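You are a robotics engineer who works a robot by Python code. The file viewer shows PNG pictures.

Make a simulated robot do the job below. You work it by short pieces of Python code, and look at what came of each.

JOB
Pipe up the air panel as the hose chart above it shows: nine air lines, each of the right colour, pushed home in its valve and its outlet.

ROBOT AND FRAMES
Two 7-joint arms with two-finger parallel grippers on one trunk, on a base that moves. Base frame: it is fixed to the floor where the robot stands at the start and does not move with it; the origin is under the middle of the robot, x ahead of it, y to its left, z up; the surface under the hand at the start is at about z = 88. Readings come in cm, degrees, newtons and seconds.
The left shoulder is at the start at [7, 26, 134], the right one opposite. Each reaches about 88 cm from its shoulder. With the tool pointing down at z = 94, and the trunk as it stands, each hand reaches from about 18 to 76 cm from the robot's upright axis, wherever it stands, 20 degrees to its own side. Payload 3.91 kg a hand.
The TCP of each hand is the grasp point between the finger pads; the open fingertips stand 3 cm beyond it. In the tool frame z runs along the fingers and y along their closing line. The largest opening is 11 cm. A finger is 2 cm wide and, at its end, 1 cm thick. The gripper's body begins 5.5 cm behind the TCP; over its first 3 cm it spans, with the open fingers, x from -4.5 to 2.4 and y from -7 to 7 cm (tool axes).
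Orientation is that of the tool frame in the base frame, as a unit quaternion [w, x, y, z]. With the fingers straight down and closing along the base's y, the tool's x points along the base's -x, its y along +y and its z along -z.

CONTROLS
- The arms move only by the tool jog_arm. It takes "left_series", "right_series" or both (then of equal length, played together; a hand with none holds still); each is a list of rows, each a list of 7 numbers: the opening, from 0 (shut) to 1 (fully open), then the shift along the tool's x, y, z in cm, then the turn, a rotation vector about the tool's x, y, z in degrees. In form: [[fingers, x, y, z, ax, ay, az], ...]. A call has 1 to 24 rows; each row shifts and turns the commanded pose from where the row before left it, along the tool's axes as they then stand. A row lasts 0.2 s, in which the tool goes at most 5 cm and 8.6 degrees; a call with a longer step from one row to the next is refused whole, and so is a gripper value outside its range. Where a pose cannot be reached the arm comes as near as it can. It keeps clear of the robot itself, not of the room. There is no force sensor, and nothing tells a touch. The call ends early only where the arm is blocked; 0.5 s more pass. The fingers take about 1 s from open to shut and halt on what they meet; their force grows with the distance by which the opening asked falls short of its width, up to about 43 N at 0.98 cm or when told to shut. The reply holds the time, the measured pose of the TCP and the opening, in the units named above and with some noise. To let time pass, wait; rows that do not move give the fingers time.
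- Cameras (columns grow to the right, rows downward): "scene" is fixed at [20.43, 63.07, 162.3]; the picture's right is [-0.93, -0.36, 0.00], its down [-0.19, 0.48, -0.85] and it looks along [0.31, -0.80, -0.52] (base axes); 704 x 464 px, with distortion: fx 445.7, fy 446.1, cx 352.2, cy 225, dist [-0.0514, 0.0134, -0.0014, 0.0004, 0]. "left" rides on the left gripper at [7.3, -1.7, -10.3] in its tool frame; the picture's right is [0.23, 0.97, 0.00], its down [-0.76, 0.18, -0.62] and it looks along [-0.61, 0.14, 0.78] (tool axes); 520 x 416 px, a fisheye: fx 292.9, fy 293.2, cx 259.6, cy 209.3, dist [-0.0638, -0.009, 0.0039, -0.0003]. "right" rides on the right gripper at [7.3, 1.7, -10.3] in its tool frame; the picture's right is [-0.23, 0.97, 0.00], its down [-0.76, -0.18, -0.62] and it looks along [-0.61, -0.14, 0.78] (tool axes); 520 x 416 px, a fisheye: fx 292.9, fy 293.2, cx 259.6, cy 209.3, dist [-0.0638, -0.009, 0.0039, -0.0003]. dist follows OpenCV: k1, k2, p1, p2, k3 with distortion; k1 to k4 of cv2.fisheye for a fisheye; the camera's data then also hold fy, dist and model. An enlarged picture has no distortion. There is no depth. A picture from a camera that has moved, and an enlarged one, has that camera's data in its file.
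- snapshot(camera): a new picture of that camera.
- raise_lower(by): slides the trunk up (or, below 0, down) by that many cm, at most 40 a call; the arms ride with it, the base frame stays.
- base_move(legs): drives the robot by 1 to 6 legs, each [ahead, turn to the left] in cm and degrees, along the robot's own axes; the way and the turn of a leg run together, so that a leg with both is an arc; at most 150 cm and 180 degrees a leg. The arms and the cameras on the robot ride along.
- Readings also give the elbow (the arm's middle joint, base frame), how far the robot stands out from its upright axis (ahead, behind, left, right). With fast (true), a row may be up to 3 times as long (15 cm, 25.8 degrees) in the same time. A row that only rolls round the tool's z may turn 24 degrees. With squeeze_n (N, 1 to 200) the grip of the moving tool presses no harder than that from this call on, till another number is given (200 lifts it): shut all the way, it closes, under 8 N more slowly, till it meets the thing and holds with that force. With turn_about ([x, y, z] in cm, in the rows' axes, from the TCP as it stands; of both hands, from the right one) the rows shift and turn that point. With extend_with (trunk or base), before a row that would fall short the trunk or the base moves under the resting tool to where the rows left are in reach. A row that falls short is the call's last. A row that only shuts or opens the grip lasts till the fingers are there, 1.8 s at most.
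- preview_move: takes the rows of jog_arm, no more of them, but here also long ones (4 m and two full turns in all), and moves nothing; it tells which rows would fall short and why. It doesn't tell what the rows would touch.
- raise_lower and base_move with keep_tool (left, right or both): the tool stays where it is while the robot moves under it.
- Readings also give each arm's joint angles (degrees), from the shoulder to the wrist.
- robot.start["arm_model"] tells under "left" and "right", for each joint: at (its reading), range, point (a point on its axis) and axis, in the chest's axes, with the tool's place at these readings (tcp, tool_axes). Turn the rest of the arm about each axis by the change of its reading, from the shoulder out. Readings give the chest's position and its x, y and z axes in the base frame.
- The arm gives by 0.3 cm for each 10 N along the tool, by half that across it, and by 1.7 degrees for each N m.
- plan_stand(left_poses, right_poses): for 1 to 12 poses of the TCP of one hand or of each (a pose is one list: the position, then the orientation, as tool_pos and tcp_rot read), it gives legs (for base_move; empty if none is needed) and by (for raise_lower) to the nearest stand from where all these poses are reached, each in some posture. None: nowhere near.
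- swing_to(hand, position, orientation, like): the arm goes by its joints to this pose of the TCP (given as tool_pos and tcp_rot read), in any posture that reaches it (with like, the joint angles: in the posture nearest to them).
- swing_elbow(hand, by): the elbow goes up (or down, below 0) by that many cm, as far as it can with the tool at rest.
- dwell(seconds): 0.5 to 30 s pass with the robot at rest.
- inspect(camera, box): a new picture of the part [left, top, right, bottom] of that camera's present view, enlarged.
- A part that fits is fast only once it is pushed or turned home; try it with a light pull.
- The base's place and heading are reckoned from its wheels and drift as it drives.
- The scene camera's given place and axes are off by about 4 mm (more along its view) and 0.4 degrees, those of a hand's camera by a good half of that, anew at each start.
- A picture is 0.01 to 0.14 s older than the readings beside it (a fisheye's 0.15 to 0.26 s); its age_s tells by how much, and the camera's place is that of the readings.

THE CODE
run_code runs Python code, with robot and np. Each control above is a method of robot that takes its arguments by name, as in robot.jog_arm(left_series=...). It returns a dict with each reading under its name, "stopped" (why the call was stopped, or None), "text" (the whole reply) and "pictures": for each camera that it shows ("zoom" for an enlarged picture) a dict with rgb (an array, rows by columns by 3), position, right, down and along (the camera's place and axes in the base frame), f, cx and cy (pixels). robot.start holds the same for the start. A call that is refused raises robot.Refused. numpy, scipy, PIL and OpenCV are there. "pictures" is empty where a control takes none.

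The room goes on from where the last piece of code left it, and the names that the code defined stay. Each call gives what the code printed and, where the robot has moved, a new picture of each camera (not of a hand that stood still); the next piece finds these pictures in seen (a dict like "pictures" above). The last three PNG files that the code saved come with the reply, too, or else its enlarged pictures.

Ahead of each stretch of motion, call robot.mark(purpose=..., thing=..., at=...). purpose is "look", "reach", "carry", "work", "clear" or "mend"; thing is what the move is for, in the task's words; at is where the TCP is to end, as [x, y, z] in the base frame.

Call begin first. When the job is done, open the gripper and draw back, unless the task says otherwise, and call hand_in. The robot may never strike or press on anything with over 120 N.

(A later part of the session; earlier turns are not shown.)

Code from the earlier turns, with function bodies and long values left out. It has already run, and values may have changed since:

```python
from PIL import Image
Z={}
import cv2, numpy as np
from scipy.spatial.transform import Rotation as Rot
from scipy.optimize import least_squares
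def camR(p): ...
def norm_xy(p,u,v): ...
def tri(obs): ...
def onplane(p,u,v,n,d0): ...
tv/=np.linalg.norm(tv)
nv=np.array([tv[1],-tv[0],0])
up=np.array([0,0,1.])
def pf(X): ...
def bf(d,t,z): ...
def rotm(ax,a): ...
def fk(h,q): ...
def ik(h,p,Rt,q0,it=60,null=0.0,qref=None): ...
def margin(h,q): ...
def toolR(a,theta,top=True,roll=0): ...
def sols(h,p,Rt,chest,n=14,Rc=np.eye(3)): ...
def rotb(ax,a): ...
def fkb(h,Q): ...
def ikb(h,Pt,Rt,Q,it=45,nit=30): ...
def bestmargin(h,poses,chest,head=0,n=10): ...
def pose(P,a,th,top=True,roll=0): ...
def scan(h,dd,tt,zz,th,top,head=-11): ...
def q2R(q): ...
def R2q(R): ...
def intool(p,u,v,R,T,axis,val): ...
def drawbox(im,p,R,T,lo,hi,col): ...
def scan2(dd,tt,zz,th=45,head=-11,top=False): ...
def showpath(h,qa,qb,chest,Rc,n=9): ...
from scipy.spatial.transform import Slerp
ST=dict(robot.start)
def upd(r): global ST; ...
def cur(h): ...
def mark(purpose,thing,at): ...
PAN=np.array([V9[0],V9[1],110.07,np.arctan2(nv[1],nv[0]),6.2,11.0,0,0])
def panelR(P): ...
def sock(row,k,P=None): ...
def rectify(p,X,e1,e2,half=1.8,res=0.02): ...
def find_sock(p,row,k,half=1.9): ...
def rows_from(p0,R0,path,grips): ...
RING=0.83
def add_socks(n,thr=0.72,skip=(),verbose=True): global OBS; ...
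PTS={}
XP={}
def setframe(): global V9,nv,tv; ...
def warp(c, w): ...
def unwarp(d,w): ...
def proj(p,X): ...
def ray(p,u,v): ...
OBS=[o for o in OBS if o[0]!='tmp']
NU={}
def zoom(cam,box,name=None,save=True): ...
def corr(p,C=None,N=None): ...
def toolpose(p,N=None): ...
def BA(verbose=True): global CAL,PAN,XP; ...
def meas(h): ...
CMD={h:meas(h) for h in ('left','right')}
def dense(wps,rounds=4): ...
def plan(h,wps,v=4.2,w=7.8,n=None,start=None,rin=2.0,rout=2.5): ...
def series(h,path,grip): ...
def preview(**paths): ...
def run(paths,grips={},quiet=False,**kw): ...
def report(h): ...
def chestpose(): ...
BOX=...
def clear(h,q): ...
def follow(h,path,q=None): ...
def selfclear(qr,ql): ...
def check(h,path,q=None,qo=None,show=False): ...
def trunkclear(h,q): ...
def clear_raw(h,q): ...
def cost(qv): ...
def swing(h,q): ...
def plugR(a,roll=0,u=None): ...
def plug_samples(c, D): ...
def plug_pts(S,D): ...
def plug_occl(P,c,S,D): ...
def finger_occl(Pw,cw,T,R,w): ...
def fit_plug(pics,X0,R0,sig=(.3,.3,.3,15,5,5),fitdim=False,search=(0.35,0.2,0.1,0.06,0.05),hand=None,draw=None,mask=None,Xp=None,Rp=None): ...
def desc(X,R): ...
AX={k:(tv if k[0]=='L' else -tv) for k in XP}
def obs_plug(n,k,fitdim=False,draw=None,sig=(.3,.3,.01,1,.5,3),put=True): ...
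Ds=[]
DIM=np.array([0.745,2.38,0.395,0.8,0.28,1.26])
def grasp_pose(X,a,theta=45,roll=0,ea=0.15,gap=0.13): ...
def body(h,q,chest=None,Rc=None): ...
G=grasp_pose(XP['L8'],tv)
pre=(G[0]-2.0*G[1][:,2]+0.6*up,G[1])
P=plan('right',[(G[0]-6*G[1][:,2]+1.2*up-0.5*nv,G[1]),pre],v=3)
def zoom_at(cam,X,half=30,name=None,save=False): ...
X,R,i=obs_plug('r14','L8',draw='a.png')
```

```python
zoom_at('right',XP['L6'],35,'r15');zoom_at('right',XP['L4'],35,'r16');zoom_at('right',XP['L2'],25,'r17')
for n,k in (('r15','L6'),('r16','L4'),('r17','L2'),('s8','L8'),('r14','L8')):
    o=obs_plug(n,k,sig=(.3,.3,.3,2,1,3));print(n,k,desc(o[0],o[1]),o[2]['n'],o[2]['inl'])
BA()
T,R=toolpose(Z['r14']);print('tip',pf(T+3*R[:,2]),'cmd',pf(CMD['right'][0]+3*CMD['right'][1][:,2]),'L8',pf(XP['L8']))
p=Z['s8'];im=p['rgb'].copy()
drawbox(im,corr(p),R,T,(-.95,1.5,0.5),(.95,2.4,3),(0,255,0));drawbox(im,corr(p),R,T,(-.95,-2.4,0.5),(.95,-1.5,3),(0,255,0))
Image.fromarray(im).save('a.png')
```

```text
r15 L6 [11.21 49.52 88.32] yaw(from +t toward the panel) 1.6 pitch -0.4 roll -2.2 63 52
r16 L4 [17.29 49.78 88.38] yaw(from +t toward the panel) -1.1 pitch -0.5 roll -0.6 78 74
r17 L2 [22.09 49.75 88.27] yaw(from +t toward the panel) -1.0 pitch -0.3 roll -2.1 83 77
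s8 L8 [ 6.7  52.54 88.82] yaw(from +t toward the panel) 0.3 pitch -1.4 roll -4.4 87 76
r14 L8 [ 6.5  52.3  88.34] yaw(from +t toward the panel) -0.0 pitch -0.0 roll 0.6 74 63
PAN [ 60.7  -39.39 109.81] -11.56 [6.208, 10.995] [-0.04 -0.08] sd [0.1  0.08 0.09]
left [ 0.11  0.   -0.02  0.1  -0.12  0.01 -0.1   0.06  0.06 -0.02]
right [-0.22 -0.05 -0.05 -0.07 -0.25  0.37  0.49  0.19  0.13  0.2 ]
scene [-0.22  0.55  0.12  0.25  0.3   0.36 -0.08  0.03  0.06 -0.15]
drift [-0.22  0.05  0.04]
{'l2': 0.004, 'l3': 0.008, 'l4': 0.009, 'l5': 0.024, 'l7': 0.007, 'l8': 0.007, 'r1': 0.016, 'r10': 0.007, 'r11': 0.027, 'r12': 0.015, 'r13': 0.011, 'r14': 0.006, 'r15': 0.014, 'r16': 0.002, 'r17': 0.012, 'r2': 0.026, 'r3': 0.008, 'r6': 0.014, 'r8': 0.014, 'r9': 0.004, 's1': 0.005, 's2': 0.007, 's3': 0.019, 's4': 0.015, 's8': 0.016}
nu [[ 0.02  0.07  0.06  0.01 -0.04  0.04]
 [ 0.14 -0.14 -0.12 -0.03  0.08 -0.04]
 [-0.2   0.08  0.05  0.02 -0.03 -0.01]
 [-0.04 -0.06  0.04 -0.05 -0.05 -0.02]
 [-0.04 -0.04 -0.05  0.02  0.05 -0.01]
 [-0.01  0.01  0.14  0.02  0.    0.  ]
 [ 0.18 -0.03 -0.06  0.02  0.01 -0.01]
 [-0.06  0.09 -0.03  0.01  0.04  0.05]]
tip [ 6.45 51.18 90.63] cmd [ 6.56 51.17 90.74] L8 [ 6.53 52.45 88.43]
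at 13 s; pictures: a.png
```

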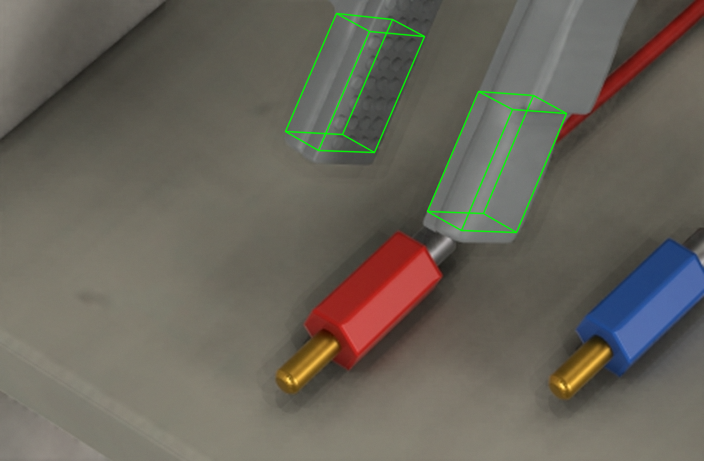

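```python
TOBS=[]
BA()
T,R=toolpose(Z['r14']);print('tip',pf(T+3*R[:,2]),'cmd',pf(CMD['right'][0]+3*CMD['right'][1][:,2]),'L8',pf(XP['L8']))
X,e=tri([(corr(Z['r14']),103,369),(corr(Z['s8']),374,164)]);print('corner in tool',(X-T)@R,e,pf(X))
q=corr(Z['r12']);T1,R1=toolpose(Z['r12'])
print([intool(q,*uv,R1,T1,0,0.95) for uv in [(140,178),(346,131)]],intool(q,175,282,R1,T1,0,-0.95))
print('scene inner end edge',intool(corr(Z['s8']),374,164,R,T,1,-1.5),intool(corr(Z['s8']),322,163,R,T,1,-1.5),'outer',intool(corr(Z['s8']),512,241,R,T,1,2.3),intool(corr(Z['s8']),452,241,R,T,1,2.3))
p=zoom('right',[205,130,325,230],'r18')
```

```text
PAN [ 60.77 -39.29 109.92] -11.45 [6.204, 10.986] [-0.04 -0.08] sd [0.12 0.12 0.15]
left [ 0.13  0.05 -0.05  0.09 -0.06 -0.08 -0.14  0.04  0.06 -0.01]
right [-0.12  0.06 -0.01 -0.08 -0.2   0.28  0.4   0.18  0.14  0.24]
scene [-0.1   0.48  0.09  0.25  0.21  0.3  -0.08  0.04  0.06 -0.15]
drift [-0.25  0.02  0.05]
{'l2': 0.004, 'l3': 0.008, 'l4': 0.009, 'l5': 0.024, 'l7': 0.007, 'l8': 0.007, 'r1': 0.016, 'r10': 0.009, 'r11': 0.03, 'r13': 0.013, 'r14': 0.007, 'r15': 0.013, 'r16': 0.001, 'r17': 0.014, 'r2': 0.027, 'r3': 0.008, 'r6': 0.013, 'r8': 0.014, 'r9': 0.004, 's1': 0.005, 's2': 0.008, 's3': 0.019, 's4': 0.015, 's8': 0.017}
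nu [[ 0.03  0.07  0.06  0.01 -0.04  0.04]
 [ 0.13 -0.13 -0.12 -0.03  0.08 -0.03]
 [-0.21  0.09  0.06  0.02 -0.02 -0.  ]
 [-0.05 -0.07  0.04 -0.06 -0.05 -0.02]
 [-0.   -0.04 -0.07  0.02  0.06 -0.01]
 [ 0.02  0.01  0.14  0.02  0.   -0.  ]
 [ 0.15 -0.03 -0.06  0.01  0.02 -0.  ]
 [-0.09  0.09 -0.03  0.01  0.05  0.05]]
tip [ 6.37 51.09 90.64] cmd [ 6.5  51.07 90.74] L8 [ 6.52 52.42 88.56]
corner in tool [ 0.76 -1.37  3.12] [0.09, 0.09] [ 4.99 50.64 90.01]
[array([ 0.95, -1.32,  2.58]), array([0.95, 1.59, 2.64])] [-0.95 -1.36  2.77]
scene inner end edge [ 1.09 -1.5   3.23] [-0.64 -1.5   3.26] outer [1.11 2.3  3.22] [-0.93  2.3   3.25]
at 13 s; pictures: r18.png
```

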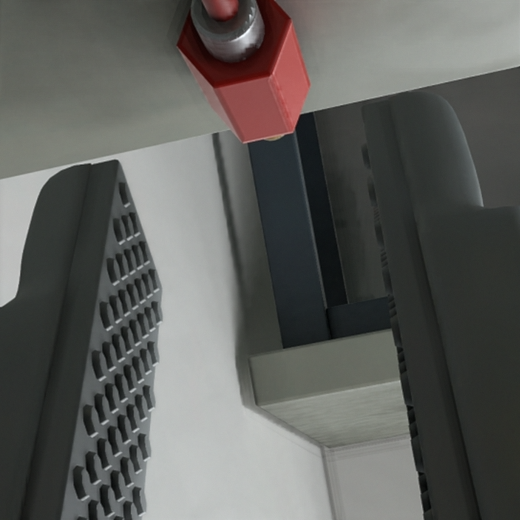

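```python
TOBS=[('r12',np.array([0.8,-1.5,3.05]),(140,178),0.08),('r12',np.array([0.8,1.5,3.05]),(346,131),0.08)]
G=grasp_pose(XP['L8'],tv,ea=0.0,gap=0.17)
print(pf(G[0]+3*G[1][:,2]))
P=plan('right',[G],v=1.6)
r=run({'right':P+[G]},{'right':[2.8/11]*len(P)+[0]})
zoom('right',[215,125,315,225],'r19')
zoom_at('scene',XP['L8']+up*1,18,'s9',True)
```

```text
[ 6.52 52.42 88.79]
right t 15.1 tip [ 6.49 52.65 88.75] err d,t,z [-0.04  0.24 -0.04] rot [-0.1   0.1  -0.18] w 1.34 q [59.3, -15.3, -82.2, 42.1, -43.4, 0.9, 41.6] elbow [ 21.  14. 116.] chest z 133.88
at 15 s; pictures: scene, right, r19.png, s9.png
```

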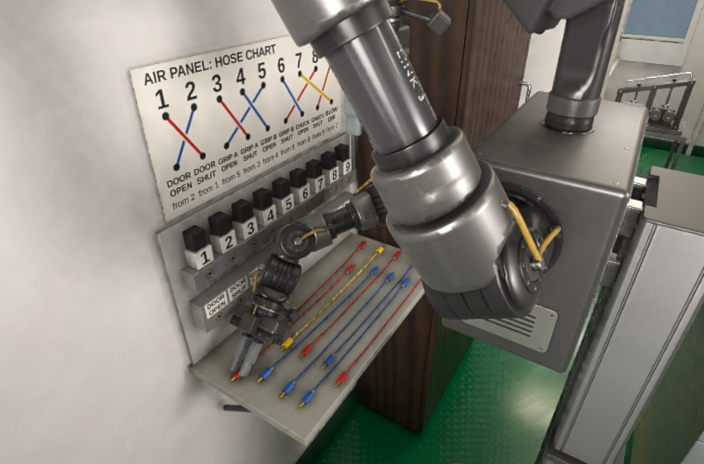

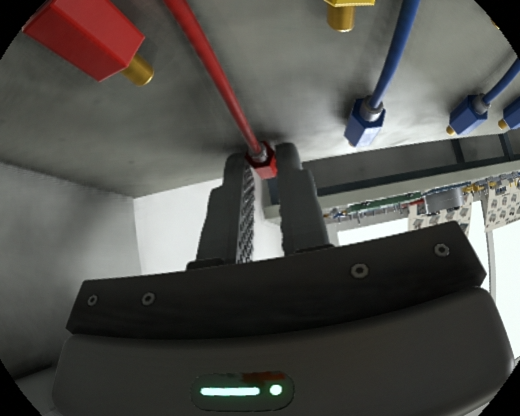

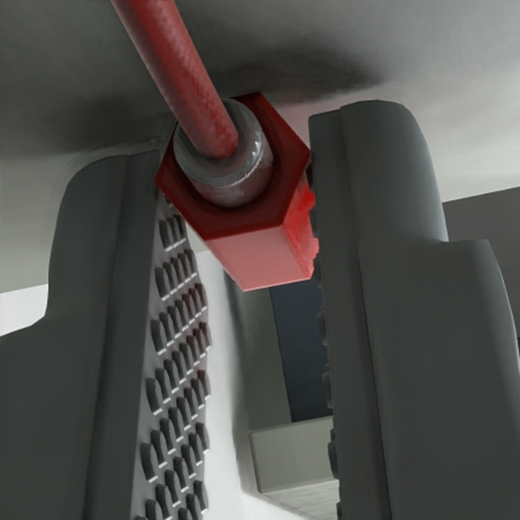

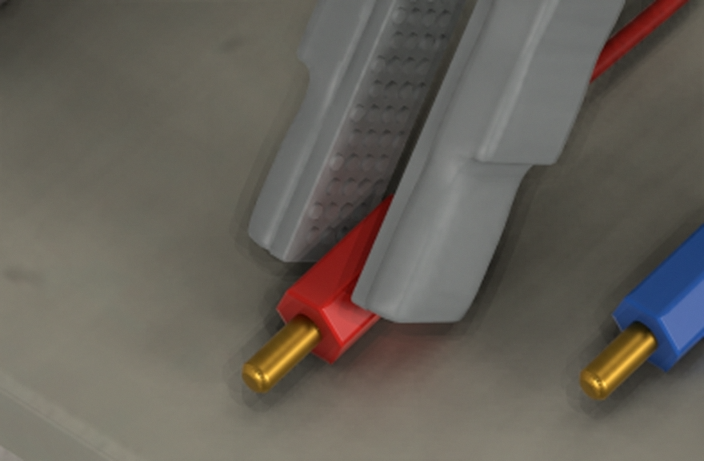

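```python
INH={}
def nominal_inhand(theta=45):
    th=np.radians(theta);a=np.array([-np.sin(th),0,np.cos(th)]);u=np.array([-np.cos(th),0,-np.sin(th)])
    return np.array([0,0.1,3.0])-0.2*u,np.c_[a,np.cross(u,a),u]
def inhand(h,name=None,draw='a.png',sig=(.25,.15,.25,15,6,3),extra=(),pic=None):
    x0,r0=INH.get(h) or nominal_inhand()
    p=pic or zoom(h,[222,120,306,204] if h=='right' else [214,120,298,204],name,False)
    T,R=toolpose(p)
    X,Rp,i=fit_plug([p]+list(extra),T+R@x0,R@r0,sig=sig,hand=(T+R@[0,0.1*(h=='right'),0],R,ST[h+'_width']+0.12),draw=draw)
    INH[h]=(R.T@(X-T),R.T@Rp);x,r=INH[h];xn,rn=nominal_inhand()
    print('in hand',x,'vs nominal (along,side,up)',(x-xn)@rn,'rot(roll,pitch,yaw)',np.degrees(Rot.from_matrix(rn.T@r).as_rotvec()),i['n'],i['inl'],i['sd'])
    return p,X,Rp
p,X,Rp=inhand('right','r20');print(desc(X,Rp))
TIP=DIM[1]/2+DIM[5]
def insert_pose(h,S,standoff,roll):
    # plug tip 'standoff' cm in front of the face, plug axis along the normal, hand rolled to the side
    x,r=INH[h];a=r[:,0];z=np.array([0,0,1.]);u=-(z-a*(a@z));u/=np.linalg.norm(u)
    A=np.c_[a,np.cross(u,a),u];uw=rotm(nv,np.radians(roll))@up;B=np.c_[nv,np.cross(uw,nv),uw]
    R=B@A.T;return S-nv*standoff-R@(x+TIP*a),R
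S=sock('O',2);I0=insert_pose('right',S,3.0,60)
T0,R0=CMD['right'];SL=Slerp([0,1],Rot.from_matrix([R0,I0[1]]))
print(np.degrees(Rot.from_matrix(R0.T@I0[1]).magnitude()))
def tippose(E,R): return E-3*R[:,2],R
E0=T0+3*R0[:,2];E1=I0[0]+3*I0[1][:,2]
wps=[tippose(E0+3.5*up-1.0*tv-0.6*nv,R0),tippose(bf(9.5,47,96),SL(0.5).as_matrix()),I0]
P=plan('right',wps,v=3,w=7.5);check('right',P+[insert_pose('right',S,-1.3,60)],show=True);print(preview(right=P+[insert_pose('right',S,-1.3,60)]))
```

```text
in hand [0.14 0.1  2.76] vs nominal (along,side,up) [-0.27 -0.    0.27] rot(roll,pitch,yaw) [ 0.55 -0.08 -0.3 ] 43 40 [0.05, 0.01, 0.01, 0.4, 0.15, 0.21]
[ 6.47 52.45 88.68] yaw(from +t toward the panel) 0.2 pitch 0.0 roll 0.5
104.07837996120463
1 [ 60. -13. -81.  47. -45.  -2.  43.] el [ 20.  13. 116.] (14.5, 'upper') (1.3, 'hand') (4.4, 'cam') 29.1 10 0.0
2 [ 58.  -9. -77.  57. -45.  -7.  49.] el [ 20.  10. 115.] (12.8, 'elbow') (2.0, 'hand') (6.0, 'cam') 30.4 14 0.0
3 [ 55.  -5. -74.  65. -44. -11.  54.] el [ 20.   7. 113.] (10.4, 'elbow') (2.9, 'hand') (6.3, 'cam') 31.8 18 0.0
4 [ 52.  -3. -72.  70. -42. -14.  59.] el [ 21.   6. 111.] (8.6, 'elbow') (3.7, 'hand') (6.3, 'cam') 32.8 20 0.0
5 [ 48.  -0. -69.  76. -39. -18.  63.] el [ 23.   4. 110.] (7.1, 'elbow') (4.6, 'hand') (6.3, 'cam') 33.6 23 0.0
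6 [ 45.   1. -67.  80. -36. -21.  66.] el [ 24.   3. 108.] (5.9, 'elbow') (5.5, 'hand') (6.4, 'cam') 34.3 24 0.0
7 [ 41.   3. -65.  84. -33. -24.  69.] el [ 26.   2. 106.] (5.0, 'elbow') (6.4, 'hand') (6.6, 'cam') 34.9 26 0.0
8 [ 38.   4. -64.  87. -30. -26.  72.] el [ 27.   1. 105.] (4.4, 'elbow') (7.1, 'hand') (6.8, 'cam') 35.5 27 0.0
9 [ 35.   4. -62.  90. -26. -29.  74.] el [ 29.   1. 104.] (4.3, 'elbow') (7.8, 'hand') (7.2, 'cam') 36.0 27 0.0
10 [ 32.   4. -61.  92. -22. -31.  76.] el [ 30.   1. 103.] (4.7, 'elbow') (8.3, 'hand') (7.3, 'elbow') 36.3 27 0.0
11 [ 29.   4. -60.  94. -17. -34.  77.] el [ 32.   1. 102.] (5.4, 'elbow') (8.8, 'hand') (6.7, 'elbow') 36.7 27 0.0
12 [ 27.   3. -58.  95. -13. -36.  78.] el [ 33.   2. 101.] (6.5, 'elbow') (8.8, 'box') (6.5, 'elbow') 36.9 26 0.0
13 [ 24.   2. -57.  96.  -8. -38.  79.] el [ 35.   2. 100.] (7.8, 'elbow') (8.8, 'box') (6.6, 'elbow') 37.1 25 0.0
14 [ 22.   1. -56.  97.  -3. -40.  79.] el [36.  3. 99.] (9.3, 'elbow') (8.8, 'box') (6.8, 'elbow') 37.1 24 0.0
15 [ 20.  -1. -56.  97.   3. -42.  79.] el [37.  4. 99.] (10.9, 'elbow') (8.8, 'box') (7.2, 'elbow') 37.2 22 0.0
16 [ 19.  -2. -55.  97.   7. -43.  79.] el [38.  5. 99.] (12.0, 'elbow') (8.8, 'box') (7.6, 'elbow') 37.1 21 0.0
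17 [ 18.  -3. -55.  97.   9. -43.  78.] el [38.  5. 99.] (12.5, 'elbow') (8.8, 'box') (7.7, 'elbow') 37.1 20 0.0
18 [ 23.  -4. -51.  91.   2. -40.  83.] el [ 35.   6. 100.] (11.4, 'elbow') (4.5, 'box') (6.9, 'elbow') 36.4 19 0.0
every row is in reach
at 15 s; pictures: scene, a.png
```

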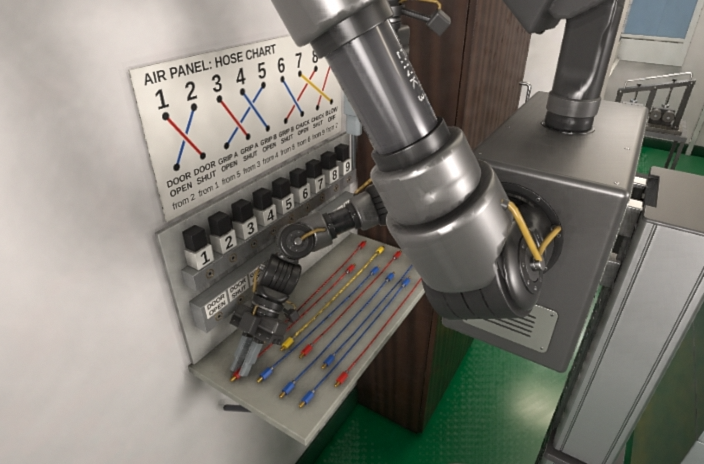

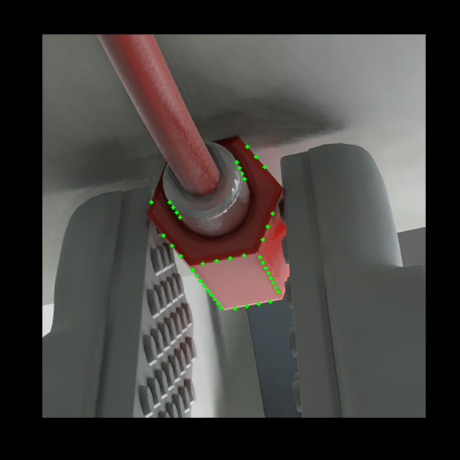

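```python
mark('carry','red air line to outlet DOOR SHUT',I0[0])
r=run({'right':P})
p,X,Rp=inhand('right','r21',draw='b.png');print(desc(X,Rp))
zoom('right',[130,90,390,260],'r22');add_socks('r22')
zoom('scene',[190,230,400,400],'s10')
```

```text
right t 19.0 tip [ 5.15 43.41 98.7 ] err d,t,z [-0.03 -0.02 -0.06] rot [-0.04  0.2   0.12] w 1.34 q [17.7, -3.1, -54.1, 97.3, 8.2, -42.9, 77.8] elbow [38.  5. 99.] chest z 133.93
in hand [0.14 0.1  2.77] vs nominal (along,side,up) [-0.26  0.    0.26] rot(roll,pitch,yaw) [0.53 0.22 0.21] 41 41 [0.06, 0.01, 0.01, 0.46, 0.15, 0.22]
[ 5.35 43.4  98.8 ] yaw(from +t toward the panel) 89.4 pitch 0.2 roll 0.3
r22 O1 0.98 (+0.34,-0.23)
at 19 s; pictures: scene, right, b.png, r22.png, s10.png
```

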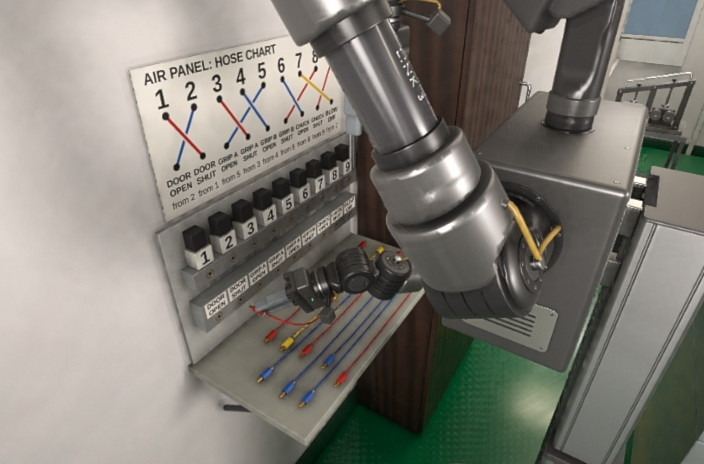

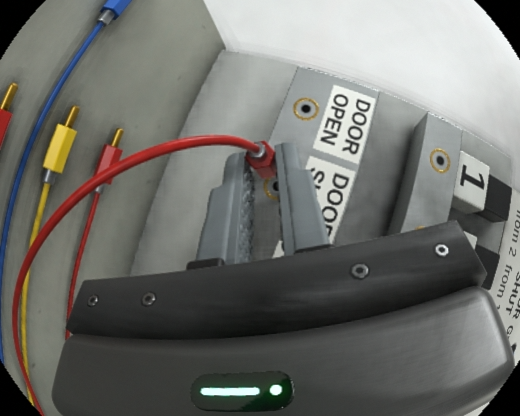

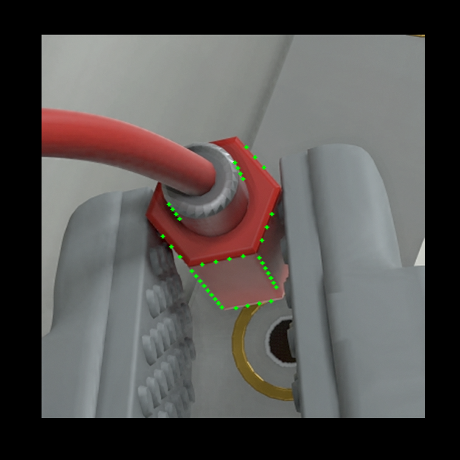

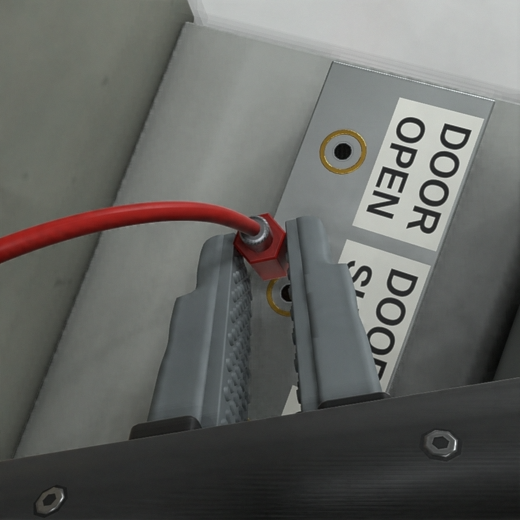

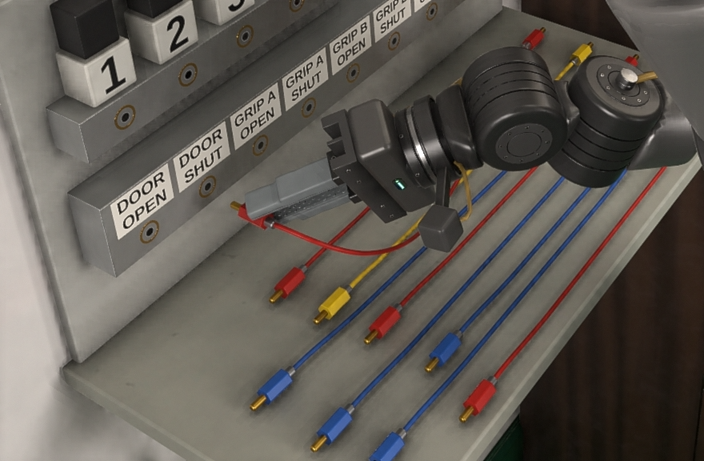

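```python
def find_sock(p,row,k,half=1.9,hand=None):
    q=corr(p);X=sock(row,k);R=panelR(PAN);e1,e2=-R[:,1],-R[:,2]
    c=(X-q['position'])@camR(q)
    if c[2]<2:return None
    H,W=p['rgb'].shape[:2];uv=proj(q,[X+a*e1+b*e2 for a in(-1,1) for b in(-1,1)])
    if (uv<0).any() or (uv[:,0]>W).any() or (uv[:,1]>H).any():return None
    im,g=rectify(q,X,e1,e2,half);f=im.astype(np.float32)
    br=(np.minimum(f[...,0],f[...,1]*1.15)-f[...,2])/(f.sum(2)/3+10);br=np.clip(br,0,0.6);br[f[...,0]>1.7*f[...,1]]=0
    gg=np.arange(-1.1,1.101,0.02);A,B=np.meshgrid(gg,gg);rr=np.hypot(A,B)
    tm=np.exp(-((rr-RING)/0.09)**2).astype(np.float32)
    m=cv2.matchTemplate(br,tm,cv2.TM_CCOEFF_NORMED);i,j=np.unravel_index(m.argmax(),m.shape)
    if min(i,j)==0 or max(i,j)==len(m)-1:return None
    di=0.5*(m[i-1,j]-m[i+1,j])/(m[i-1,j]-2*m[i,j]+m[i+1,j]);dj=0.5*(m[i,j-1]-m[i,j+1])/(m[i,j-1]-2*m[i,j]+m[i,j+1])
    o=(len(m)-1)/2;a,b=(j+dj-o)*0.02,(i+di-o)*0.02
    return proj(q,X+a*e1+b*e2)[0],float(m.max()),(a,b),im
add_socks('r21',0.5)
zoom_at('right',sock('O',1),35,'r23');add_socks('r23')
zoom_at('right',sock('V',1),35,'r24');add_socks('r24')
OBS=[o for o in OBS if o[0]!='r22']
BA()
def relplug(h,p):
    T,R=toolpose(p);x,r=INH[h];X=T+R@x;a=R@r[:,0];return X,a
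X,a=relplug('right',Z['r21']);S=sock('O',2)
print('tip-socket',pf(X+TIP*a)-pf(S),'axis err (t,z) deg',np.degrees([a@tv,a[2]]))
ps=zoom_at('scene',X+nv*2,16,'s11',True)
Xs,Rs,i=fit_plug([Z['r21'],ps],X,toolpose(Z['r21'])[1]@INH['right'][1],sig=(.3,.3,.3,3,3,3),hand=(*toolpose(Z['r21']),1.46),draw='a.png');print(desc(Xs,Rs),pf(X),i['n'],i['inl'])
```

```text
r21 
r23 O1 0.93 (+0.33,-0.22)
r24 V1 0.94 (+0.40,-0.16)
PAN [ 60.75 -39.39 109.94] -11.48 [6.202, 10.981] [-0.04 -0.07] sd [0.09 0.07 0.08]
left [ 0.04  0.04 -0.06  0.09 -0.08 -0.06 -0.13  0.05  0.04 -0.02]
right [-0.21  0.02 -0.08 -0.11 -0.21  0.27  0.49  0.16  0.16  0.16]
scene [-0.09  0.43  0.19  0.26  0.23  0.32 -0.07  0.04  0.06 -0.16]
drift [-0.22  0.02  0.02]
{'l2': 0.004, 'l3': 0.008, 'l4': 0.009, 'l5': 0.024, 'l7': 0.007, 'l8': 0.007, 'r1': 0.016, 'r10': 0.008, 'r11': 0.031, 'r12': 0.013, 'r13': 0.011, 'r14': 0.009, 'r15': 0.013, 'r16': 0.004, 'r17': 0.018, 'r2': 0.026, 'r23': 0.01, 'r24': 0.019, 'r3': 0.009, 'r6': 0.015, 'r8': 0.015, 'r9': 0.003, 's1': 0.005, 's2': 0.008, 's3': 0.02, 's4': 0.015, 's8': 0.017}
nu [[ 0.01  0.07  0.06  0.01 -0.03  0.05]
 [ 0.14 -0.15 -0.12 -0.03  0.08 -0.04]
 [-0.19  0.07  0.06  0.02 -0.03 -0.01]
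 [-0.03 -0.07  0.04 -0.04 -0.05 -0.03]
 [-0.04 -0.07 -0.01  0.03  0.05 -0.01]
 [-0.02 -0.01  0.19  0.02  0.01  0.01]
 [ 0.01  0.16 -0.09 -0.07  0.01  0.03]
 [ 0.19 -0.06 -0.06  0.02  0.01 -0.03]
 [-0.05  0.05 -0.03  0.02  0.04  0.03]]
tip-socket [ 2.96  0.3  -0.18] axis err (t,z) deg [0.67 0.18]
[ 5.36 43.68 98.62] yaw(from +t toward the panel) 89.7 pitch 0.5 roll 0.4 [ 5.4  43.67 98.71] 91 87
at 19 s; pictures: s11.png, a.png
```

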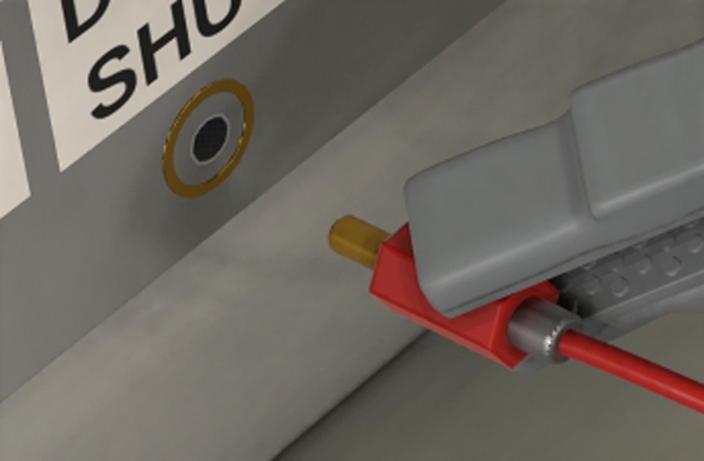

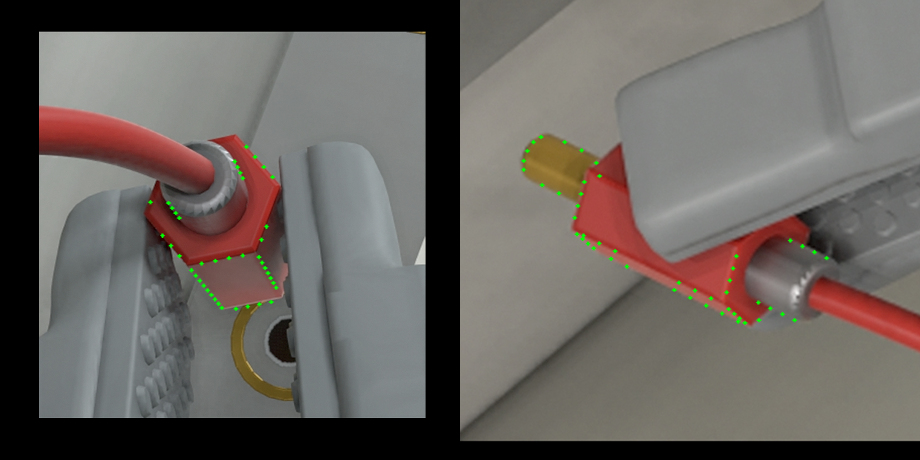

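```python
def visible_socks(h,maxang=52):
    p=robot.snapshot(camera=h)['pictures'][h];p['cam']=h;q=corr(p);T,R=toolpose(p);out=[]
    for row in 'VO':
        for k in range(1,10):
            X=sock(row,k);d=X-q['position'];L=np.linalg.norm(d)
            if np.degrees(np.arccos(d@q['along']/L))>maxang or d@nv/L<0.35:continue
            u,v=proj(q,X)[0]
            if not(15<u<505 and 15<v<400):continue
            o=(q['position']-T)@R;dd=d@R/L;Xs=o+dd*np.arange(0,14,0.2)[:,None]
            if ((np.abs(Xs[:,0])<2.4)&(np.abs(Xs[:,1])<5.3)&(Xs[:,2]<-5.6)).any():continue
            out.append((row,k,L))
    return sorted(out,key=lambda x:x[2])
USED=set()
def localize(obs,g,sp=0.15,sr=0.12):
    def res(x):
        out=[x[:3]/sp,x[3:]/sr]
        for p,X,uv,s in obs:
            q=corr(p,None,{g:x});L=np.linalg.norm(X-q['position']);e=(proj(q,X)[0]-uv)/p['f']*L*((X-q['position'])@q['along']/L)**1.5;out.append(e/s)
        return np.concatenate(out)
    s=least_squares(res,np.zeros(6),loss='soft_l1',f_scale=2.5);NU[g]=s.x
    return s.x,np.abs(res(s.x)[6:]).max() if obs else 0
def align(h,row,k,nmax=4,draw='a.png',keep=None):
    p,X,Rp=inhand(h,draw=None);g=p['g'];obs=[];txt=[]
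    vs=[v for v in visible_socks(h) if v[:2] not in USED];vs=sorted(vs,key=lambda v:(v[:2]!=(row,k),v[2]))
    tiles=[]
    for r_,k_,L in vs[:7]:
        if len(obs)>=nmax:break
        z=zoom_at(h,sock(r_,k_),max(24,293*2.0/L),(f'{keep}{r_}{k_}' if keep else None));f=find_sock(z,r_,k_)
        tg=(r_,k_)==(row,k)
        if f and f[1]>(0.5 if tg else 0.75):
            obs.append((z,sock(r_,k_),f[0],0.015 if f[1]>0.85 else 0.025));txt.append(f'{r_}{k_} {f[1]:.2f}({f[2][0]:+.2f},{f[2][1]:+.2f})')
            im=f[3].copy();cv2.circle(im,(int(round((95+f[2][0]/0.02)*8)),int(round((95+f[2][1]/0.02)*8))),int(RING/0.02*8),(0,255,0),1,cv2.LINE_AA,3);tiles.append(im)
            if keep: OBS.append((f'{keep}{r_}{k_}',r_,k_,f[0]))
    x,worst=localize(obs,g);print(txt,'nu',x,'worst',round(worst,1))
    T,R=toolpose(p);xi,ri=INH[h];X=T+R@xi;a=R@ri[:,0]
    e=pf(X+TIP*a)-pf(sock(row,k));print('tip-socket (d,t,z)',e,'axis err (t,z) deg',np.degrees([a@tv,a[2]]))
    if draw:
        _,_,i=fit_plug([p],X,R@ri,search=(0.05,),hand=(T+R@[0,0.1*(h=='right'),0],R,ST[h+'_width']+0.12),draw=True)
        im=np.zeros((460,460+191*2,3),np.uint8);im[:,:460]=i['im']
        for j,t in enumerate(tiles[:4]): im[191*(j//2):191*(j//2)+191,460+191*(j%2):460+191*(j%2)+191]=t
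        Image.fromarray(im).save(draw)
    return T,R,e
def scene_check(h,row,k,T,R,save='b.png'):
    xi,ri=INH[h];X=T+R@xi;S=sock(row,k)
    ps=zoom_at('scene',(X+S)/2,16);f=find_sock(ps,row,k)
    Xs,Rs,i=fit_plug([ps],X,R@ri,sig=(.2,.2,.2,1,.5,.5),hand=(T,R,ST[h+'_width']+0.12),draw=save)
    q=corr(ps);d=(X-q['position']);d/=np.linalg.norm(d);e=Xs-X;e-=d*(e@d)
    es=None
    if f:
        o,dd=ray(q,*f[0]);es=o+dd*((S-o)@dd)-S
    tp=lambda e:np.array([-e@nv,e@tv,e[2]])
    print('scene: plug off',tp(e),i['n'],i['inl'],'socket off',None if es is None else tp(es),f and round(f[1],2))
T,R,e=align('right','O',2,keep='k1');scene_check('right','O',2,T,R)
```

```text
in hand [0.23 0.03 2.74] vs nominal (along,side,up) [-0.35 -0.07  0.23] rot(roll,pitch,yaw) [0.45 0.24 0.16] 45 43 [0.05, 0.01, 0.01, 0.44, 0.15, 0.21]
['O2 0.50(+0.00,+0.03)', 'O1 0.92(-0.01,-0.00)', 'V1 0.92(+0.03,-0.00)'] nu [ 0.02  0.16 -0.08 -0.19  0.    0.04] worst 0.7
tip-socket (d,t,z) [ 3.02  0.3  -0.26] axis err (t,z) deg [0.68 0.15]
scene: plug off [-0.07  0.04  0.03] 49 47 socket off [-0.01  0.01  0.  ] 0.91
at 19 s; pictures: a.png, b.png
```

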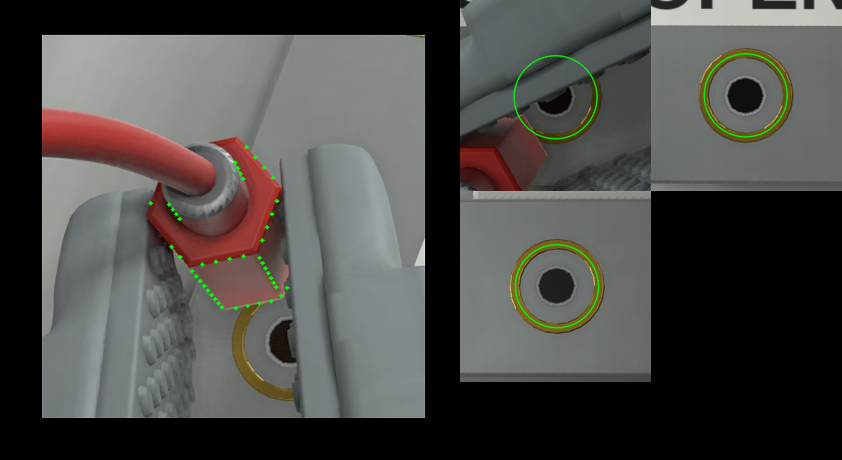

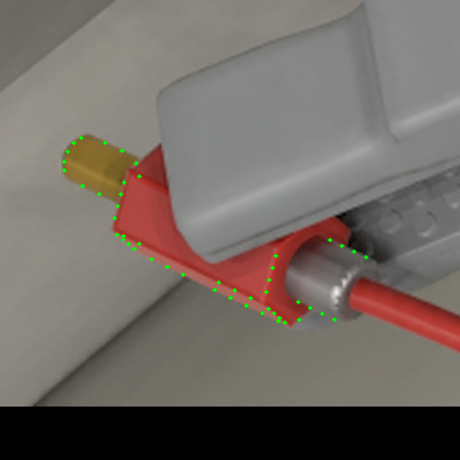

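```python
def relcmd(h,T,R,target):
    Tc,Rc_=CMD[h];return Tc+Rc_@(R.T@(target[0]-T)),Rc_@R.T@target[1]
S=sock('O',2)
A=relcmd('right',T,R,insert_pose('right',S,0.3,60))
mark('work','red air line into outlet DOOR SHUT',relcmd('right',T,R,insert_pose('right',S,-1.3,60))[0])
r=run({'right':plan('right',[A],v=1.5)})
T,R,e=align('right','O',2,keep='k2');scene_check('right','O',2,T,R)
```

```text
right t 20.3 tip [ 2.49 43.24 98.92] err d,t,z [ 0.01 -0.02 -0.1 ] rot [0.07 0.29 0.02] w 1.34 q [20.6, -3.5, -51.8, 93.7, 4.5, -41.5, 81.3] elbow [36.  6. 99.] chest z 134.15
in hand [0.24 0.02 2.72] vs nominal (along,side,up) [-0.37 -0.08  0.23] rot(roll,pitch,yaw) [-0.21  0.31 -0.54] 46 45 [0.04, 0.01, 0.01, 0.43, 0.15, 0.2]
['O1 0.92(+0.06,-0.05)', 'V1 0.92(+0.09,-0.05)'] nu [ 0.01  0.06 -0.05 -0.07 -0.01  0.01] worst 0.4
tip-socket (d,t,z) [ 0.41 -0.08 -0.08] axis err (t,z) deg [-0.18 -0.79]
scene: plug off [-0.15  0.11  0.05] 52 46 socket off [-0.01  0.01  0.  ] 0.69
at 20 s; pictures: scene, right, a.png, b.png
```

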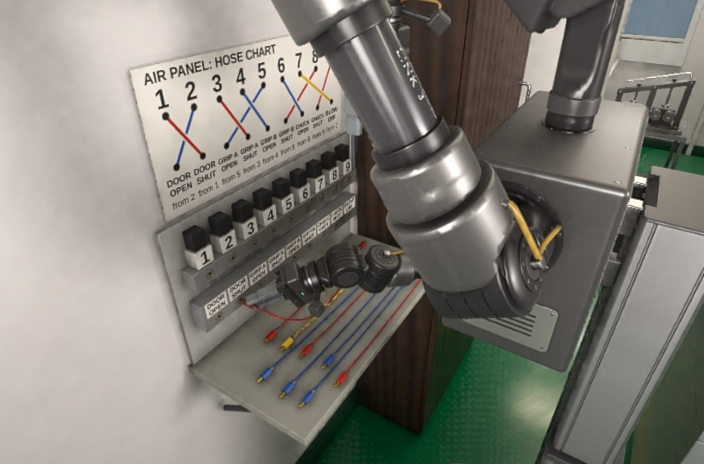

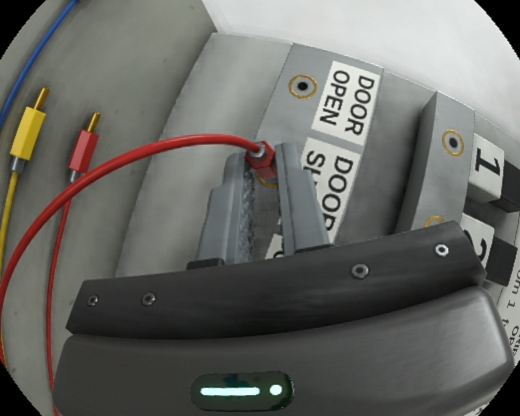

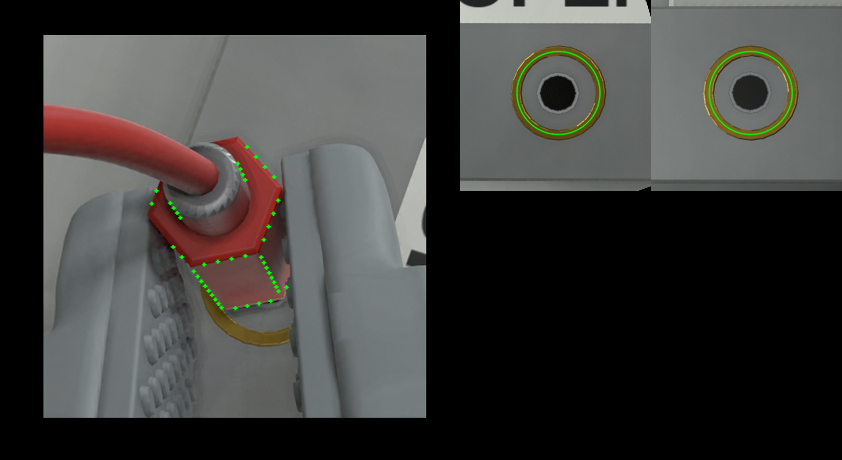

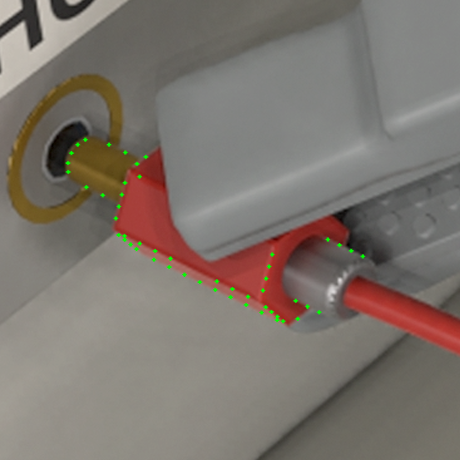

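```python
DIM=np.array([0.752,2.4,0.395,0.8,0.285,1.25]);TIP=DIM[1]/2+DIM[5]
T0,R0=CMD['right'];B=(T0+nv*1.55+0.03*tv+0.05*up,R0)
r=run({'right':plan('right',[B],v=0.5)})
T,R,e=align('right','O',2);scene_check('right','O',2,T,R)
```

```text
right t 21.5 tip [ 1.48 43.21 99.  ] err d,t,z [ 0.54 -0.1  -0.06] rot [ 0.18  0.74 -0.22] w 1.34 q [21.8, -3.9, -50.3, 91.8, 1.8, -41.0, 82.7] elbow [ 36.   6. 100.] chest z 134.0
in hand [0.2  0.06 2.6 ] vs nominal (along,side,up) [-0.42 -0.04  0.34] rot(roll,pitch,yaw) [-0.29 -3.89  1.51] 46 38 [0.05, 0.01, 0.01, 0.53, 0.2, 0.23]
['O2 0.51(+0.22,+0.01)', 'O1 0.91(+0.20,+0.01)', 'V1 0.93(+0.18,+0.01)'] nu [ 0.04  0.19  0.01  0.05 -0.    0.02] worst 0.8
tip-socket (d,t,z) [-0.54 -0.22  0.26] axis err (t,z) deg [-2.37  2.96]
scene: plug off [-0.15  0.18 -0.  ] 44 36 socket off [-0.02  0.03 -0.  ] 0.54
at 22 s; pictures: scene, right, a.png, b.png
```

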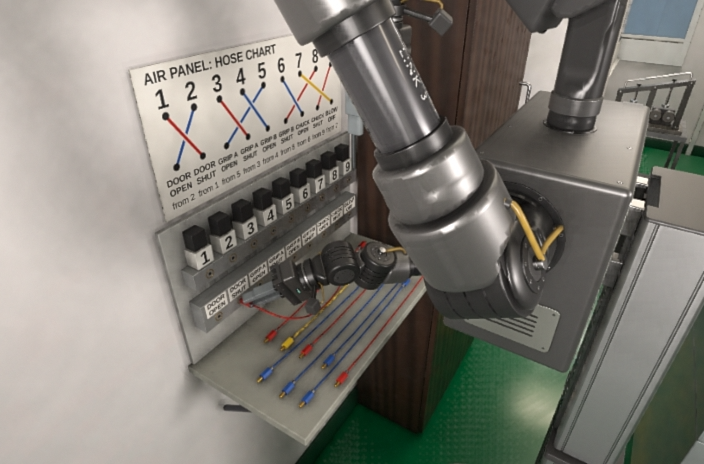

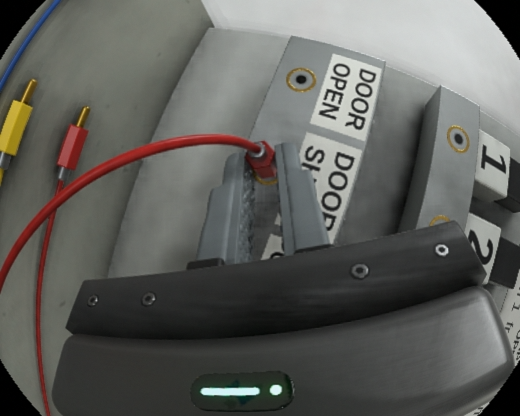

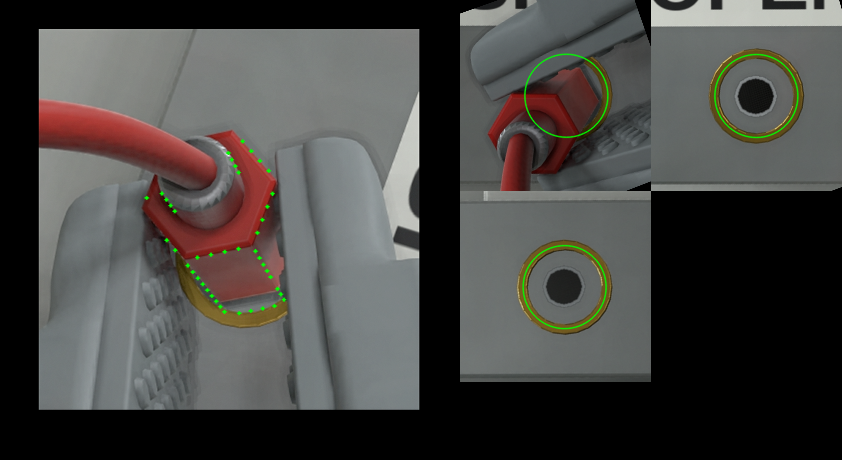

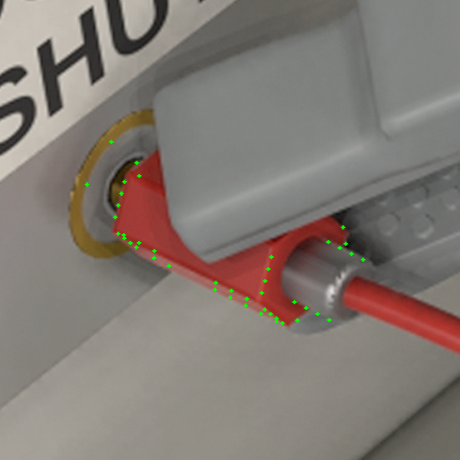

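```python
def uvec(roll): return rotm(nv,np.radians(roll))@up
T0,R0=CMD['right'];B=(T0+nv*0.5-0.17*uvec(60),R0)
r=run({'right':plan('right',[B],v=0.4)})
zoom_at('scene',S-nv*1.5,12,'s12',True)
zoom('right',[222,120,306,204],'r25')
```

```text
right t 22.5 tip [ 1.08 43.33 99.01] err d,t,z [ 0.64 -0.12  0.03] rot [ 0.07  0.58 -0.09] w 1.34 q [22.2, -4.2, -50.0, 90.9, 1.7, -40.5, 82.7] elbow [ 35.   6. 100.] chest z 134.01
at 23 s; pictures: scene, right, s12.png, r25.png
```

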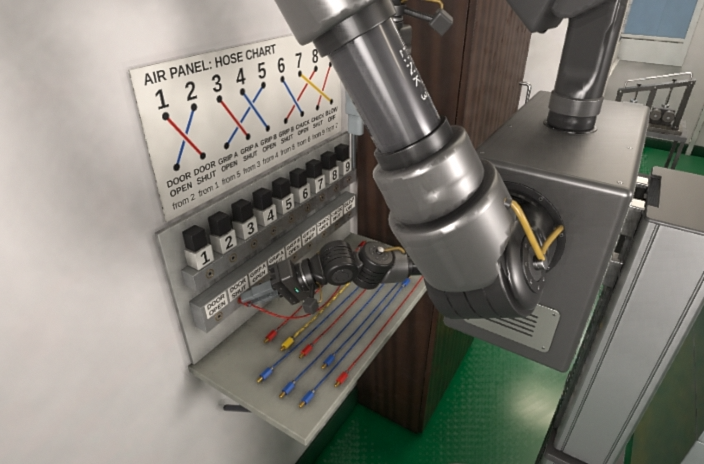

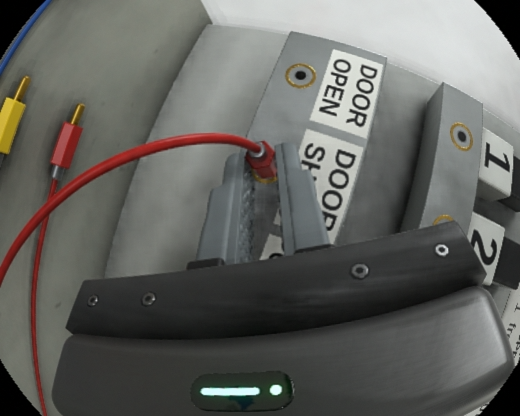

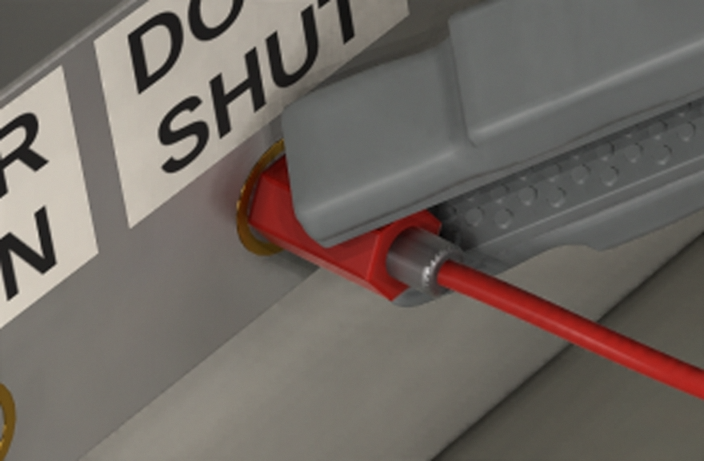

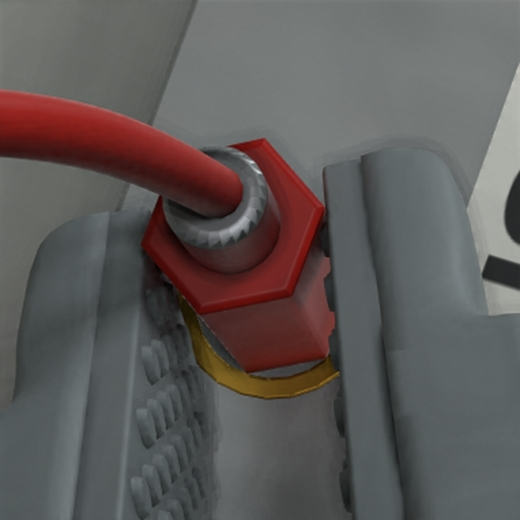

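```python
def seat(row,k,pics,R0=None,hand=None,draw='a.png',d0=1.25):
    S=sock(row,k);best=None
    for roll in ((0,) if R0 is not None else (0,20,40)):
        Rr=plugR(nv,roll) if R0 is None else R0
        X,Rp,i=fit_plug(pics,S-nv*d0,Rr,sig=(.4,.025,.025,15,1,1),hand=hand,draw=True,search=(0.25,0.15,0.08,0.05,0.04))
        if best is None or i['inl']>best[2]['inl']:best=(X,Rp,i)
    X,Rp,i=best
    print(row,k,'gap of hex to face',round(pf(X)[0]-DIM[1]/2,3),'off',(pf(X)-pf(S))[1:],i['n'],i['inl'],i['sd'][0])
    if draw:Image.fromarray(i['im']).save(draw)
    return best
Tm,Rm=meas('right');Rpl=plugR(nv,0)
_=seat('O',2,[Z['s12']],Rpl,hand=(Tm,Rm,1.46))
```

```text
O 2 gap of hex to face -0.023 off [ 0. -0.] 52 47 0.02
at 23 s; pictures: a.png
```

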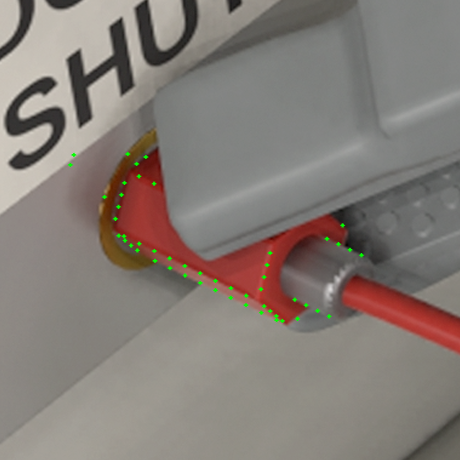

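```python
T0,R0=CMD['right'];B=(T0-nv*0.82+0.22*uvec(60),R0)
mark('work','light pull on the red air line in DOOR SHUT',B[0])
r=run({'right':plan('right',[B],v=0.6)})
zoom_at('scene',S-nv*1.5,12,'s13')
_=seat('O',2,[Z['s13']],Rpl,hand=(*meas('right'),1.46))
```

```text
right t 23.5 tip [ 1.04 43.26 99.03] err d,t,z [-0.2   0.01 -0.07] rot [-0.06  0.18  0.05] w 1.34 q [21.8, -4.1, -50.3, 91.4, 2.8, -40.3, 82.1] elbow [ 36.   6. 100.] chest z 134.06
O 2 gap of hex to face -0.024 off [ 0. -0.] 37 34 0.02
at 24 s; pictures: scene, left, a.png
```

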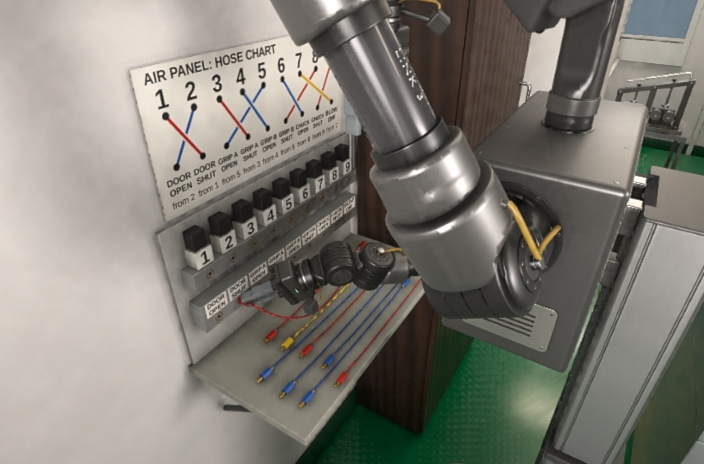

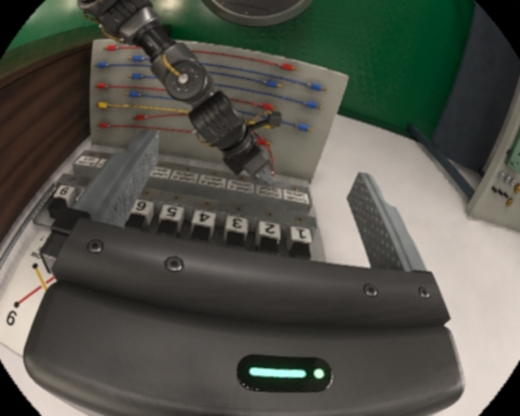

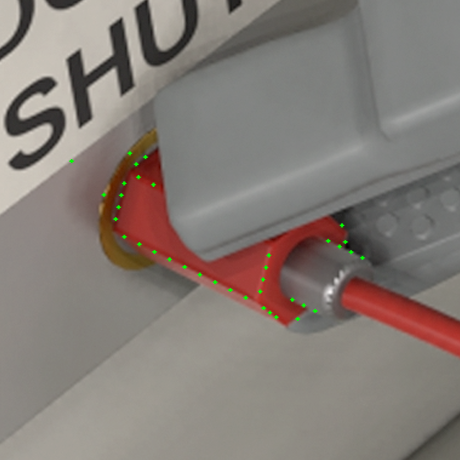

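```python
USED.add(('O',2))
for a,b in [((193,306),(248,355)),((197,345),(255,405))]:
    X,e=tri([(corr(Z['r12']),*a),(corr(Z['r18']),*b)]);print(pf(X),e)
zoom('left',[340,20,520,300],'l9')
zoom('left',[85,60,330,170],'l10')
qR=np.array(ST['right_joint angles'])
def retreat(h,back=5.0):
    T,R=CMD[h];return (T-back*R[:,2],R)
for E,az,th in [((28,18,104),70,45),((26,14,104),60,45),((24,12,106),50,45),((26,10,108),60,40)]:
    a=np.cos(np.radians(az))*nv+np.sin(np.radians(az))*tv
    park=tippose(bf(*E),toolR(a,th,False))
    P=plan('right',[retreat('right',9),park]);c,q=check('right',P)
    print(E,az,len(P),c.min(0),q.round(0),pf(body('right',q)[5][1]).round(0),round(trunkclear('right',q),1),preview(right=P))
```

```text
[ -4.01 128.08  80.98] [0.01, 0.01]
[ -3.9  126.31  85.08] [0.02, 0.02]
(28, 18, 104) 70 15 [-7.7   6.1   7.3  35.12  0.   -4.21] [  99.   42. -147.  144.    5.  -29.   73.] [ 23. -23. 136.] 9.2 right hand would fall short: row 12, 13, 14, 15 (row 12: joint 4 at its end (1 is at the shoulder); short by 2.1 cm and 7.0 degrees; the last pose is in reach with the trunk moved by -40.0 cm; with extend_with the robot looks for a place from which the rows are in reach)
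(26, 14, 104) 60 14 [-7.7   6.1   7.3  34.99  0.   -4.3 ] [  98.   52. -147.  144.    4.  -29.   73.] [ 27. -28. 135.] 10.6 right hand would fall short: row 10, 11, 12, 13, 14 (row 10: joint 4 at its end (1 is at the shoulder); short by 0.5 cm and 2.0 degrees; the last pose is in reach with the trunk moved by -40.0 cm; with extend_with the robot looks for a place from which the rows are in reach)
(24, 12, 106) 50 14 [-7.7   6.    7.3  34.12  0.   -5.15] [ 104.   53. -147.  144.    1.  -29.   84.] [ 28. -28. 137.] 12.5 right hand would fall short: row 10, 11, 12, 13, 14 (row 10: joint 4 at its end (1 is at the shoulder); short by 1.7 cm and 5.0 degrees; the last pose is in reach with the trunk moved by -35.0 cm; with extend_with the robot looks for a place from which the rows are in reach)
(26, 10, 108) 60 14 [-4.6   6.1   7.3  34.82  0.   -4.64] [ 106.   68. -147.  144.   -2.  -12.   69.] [ 36. -33. 136.] 12.1 right hand would fall short: row 9, 10, 11, 12, 13, 14 (row 9: joint 4 at its end (1 is at the shoulder); short by 0.5 cm and 1.0 degrees; the last pose is in reach with the trunk moved by -35.0 cm; with extend_with the robot looks for a place from which the rows are in reach)
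at 24 s; pictures: scene, l9.png, l10.png
```

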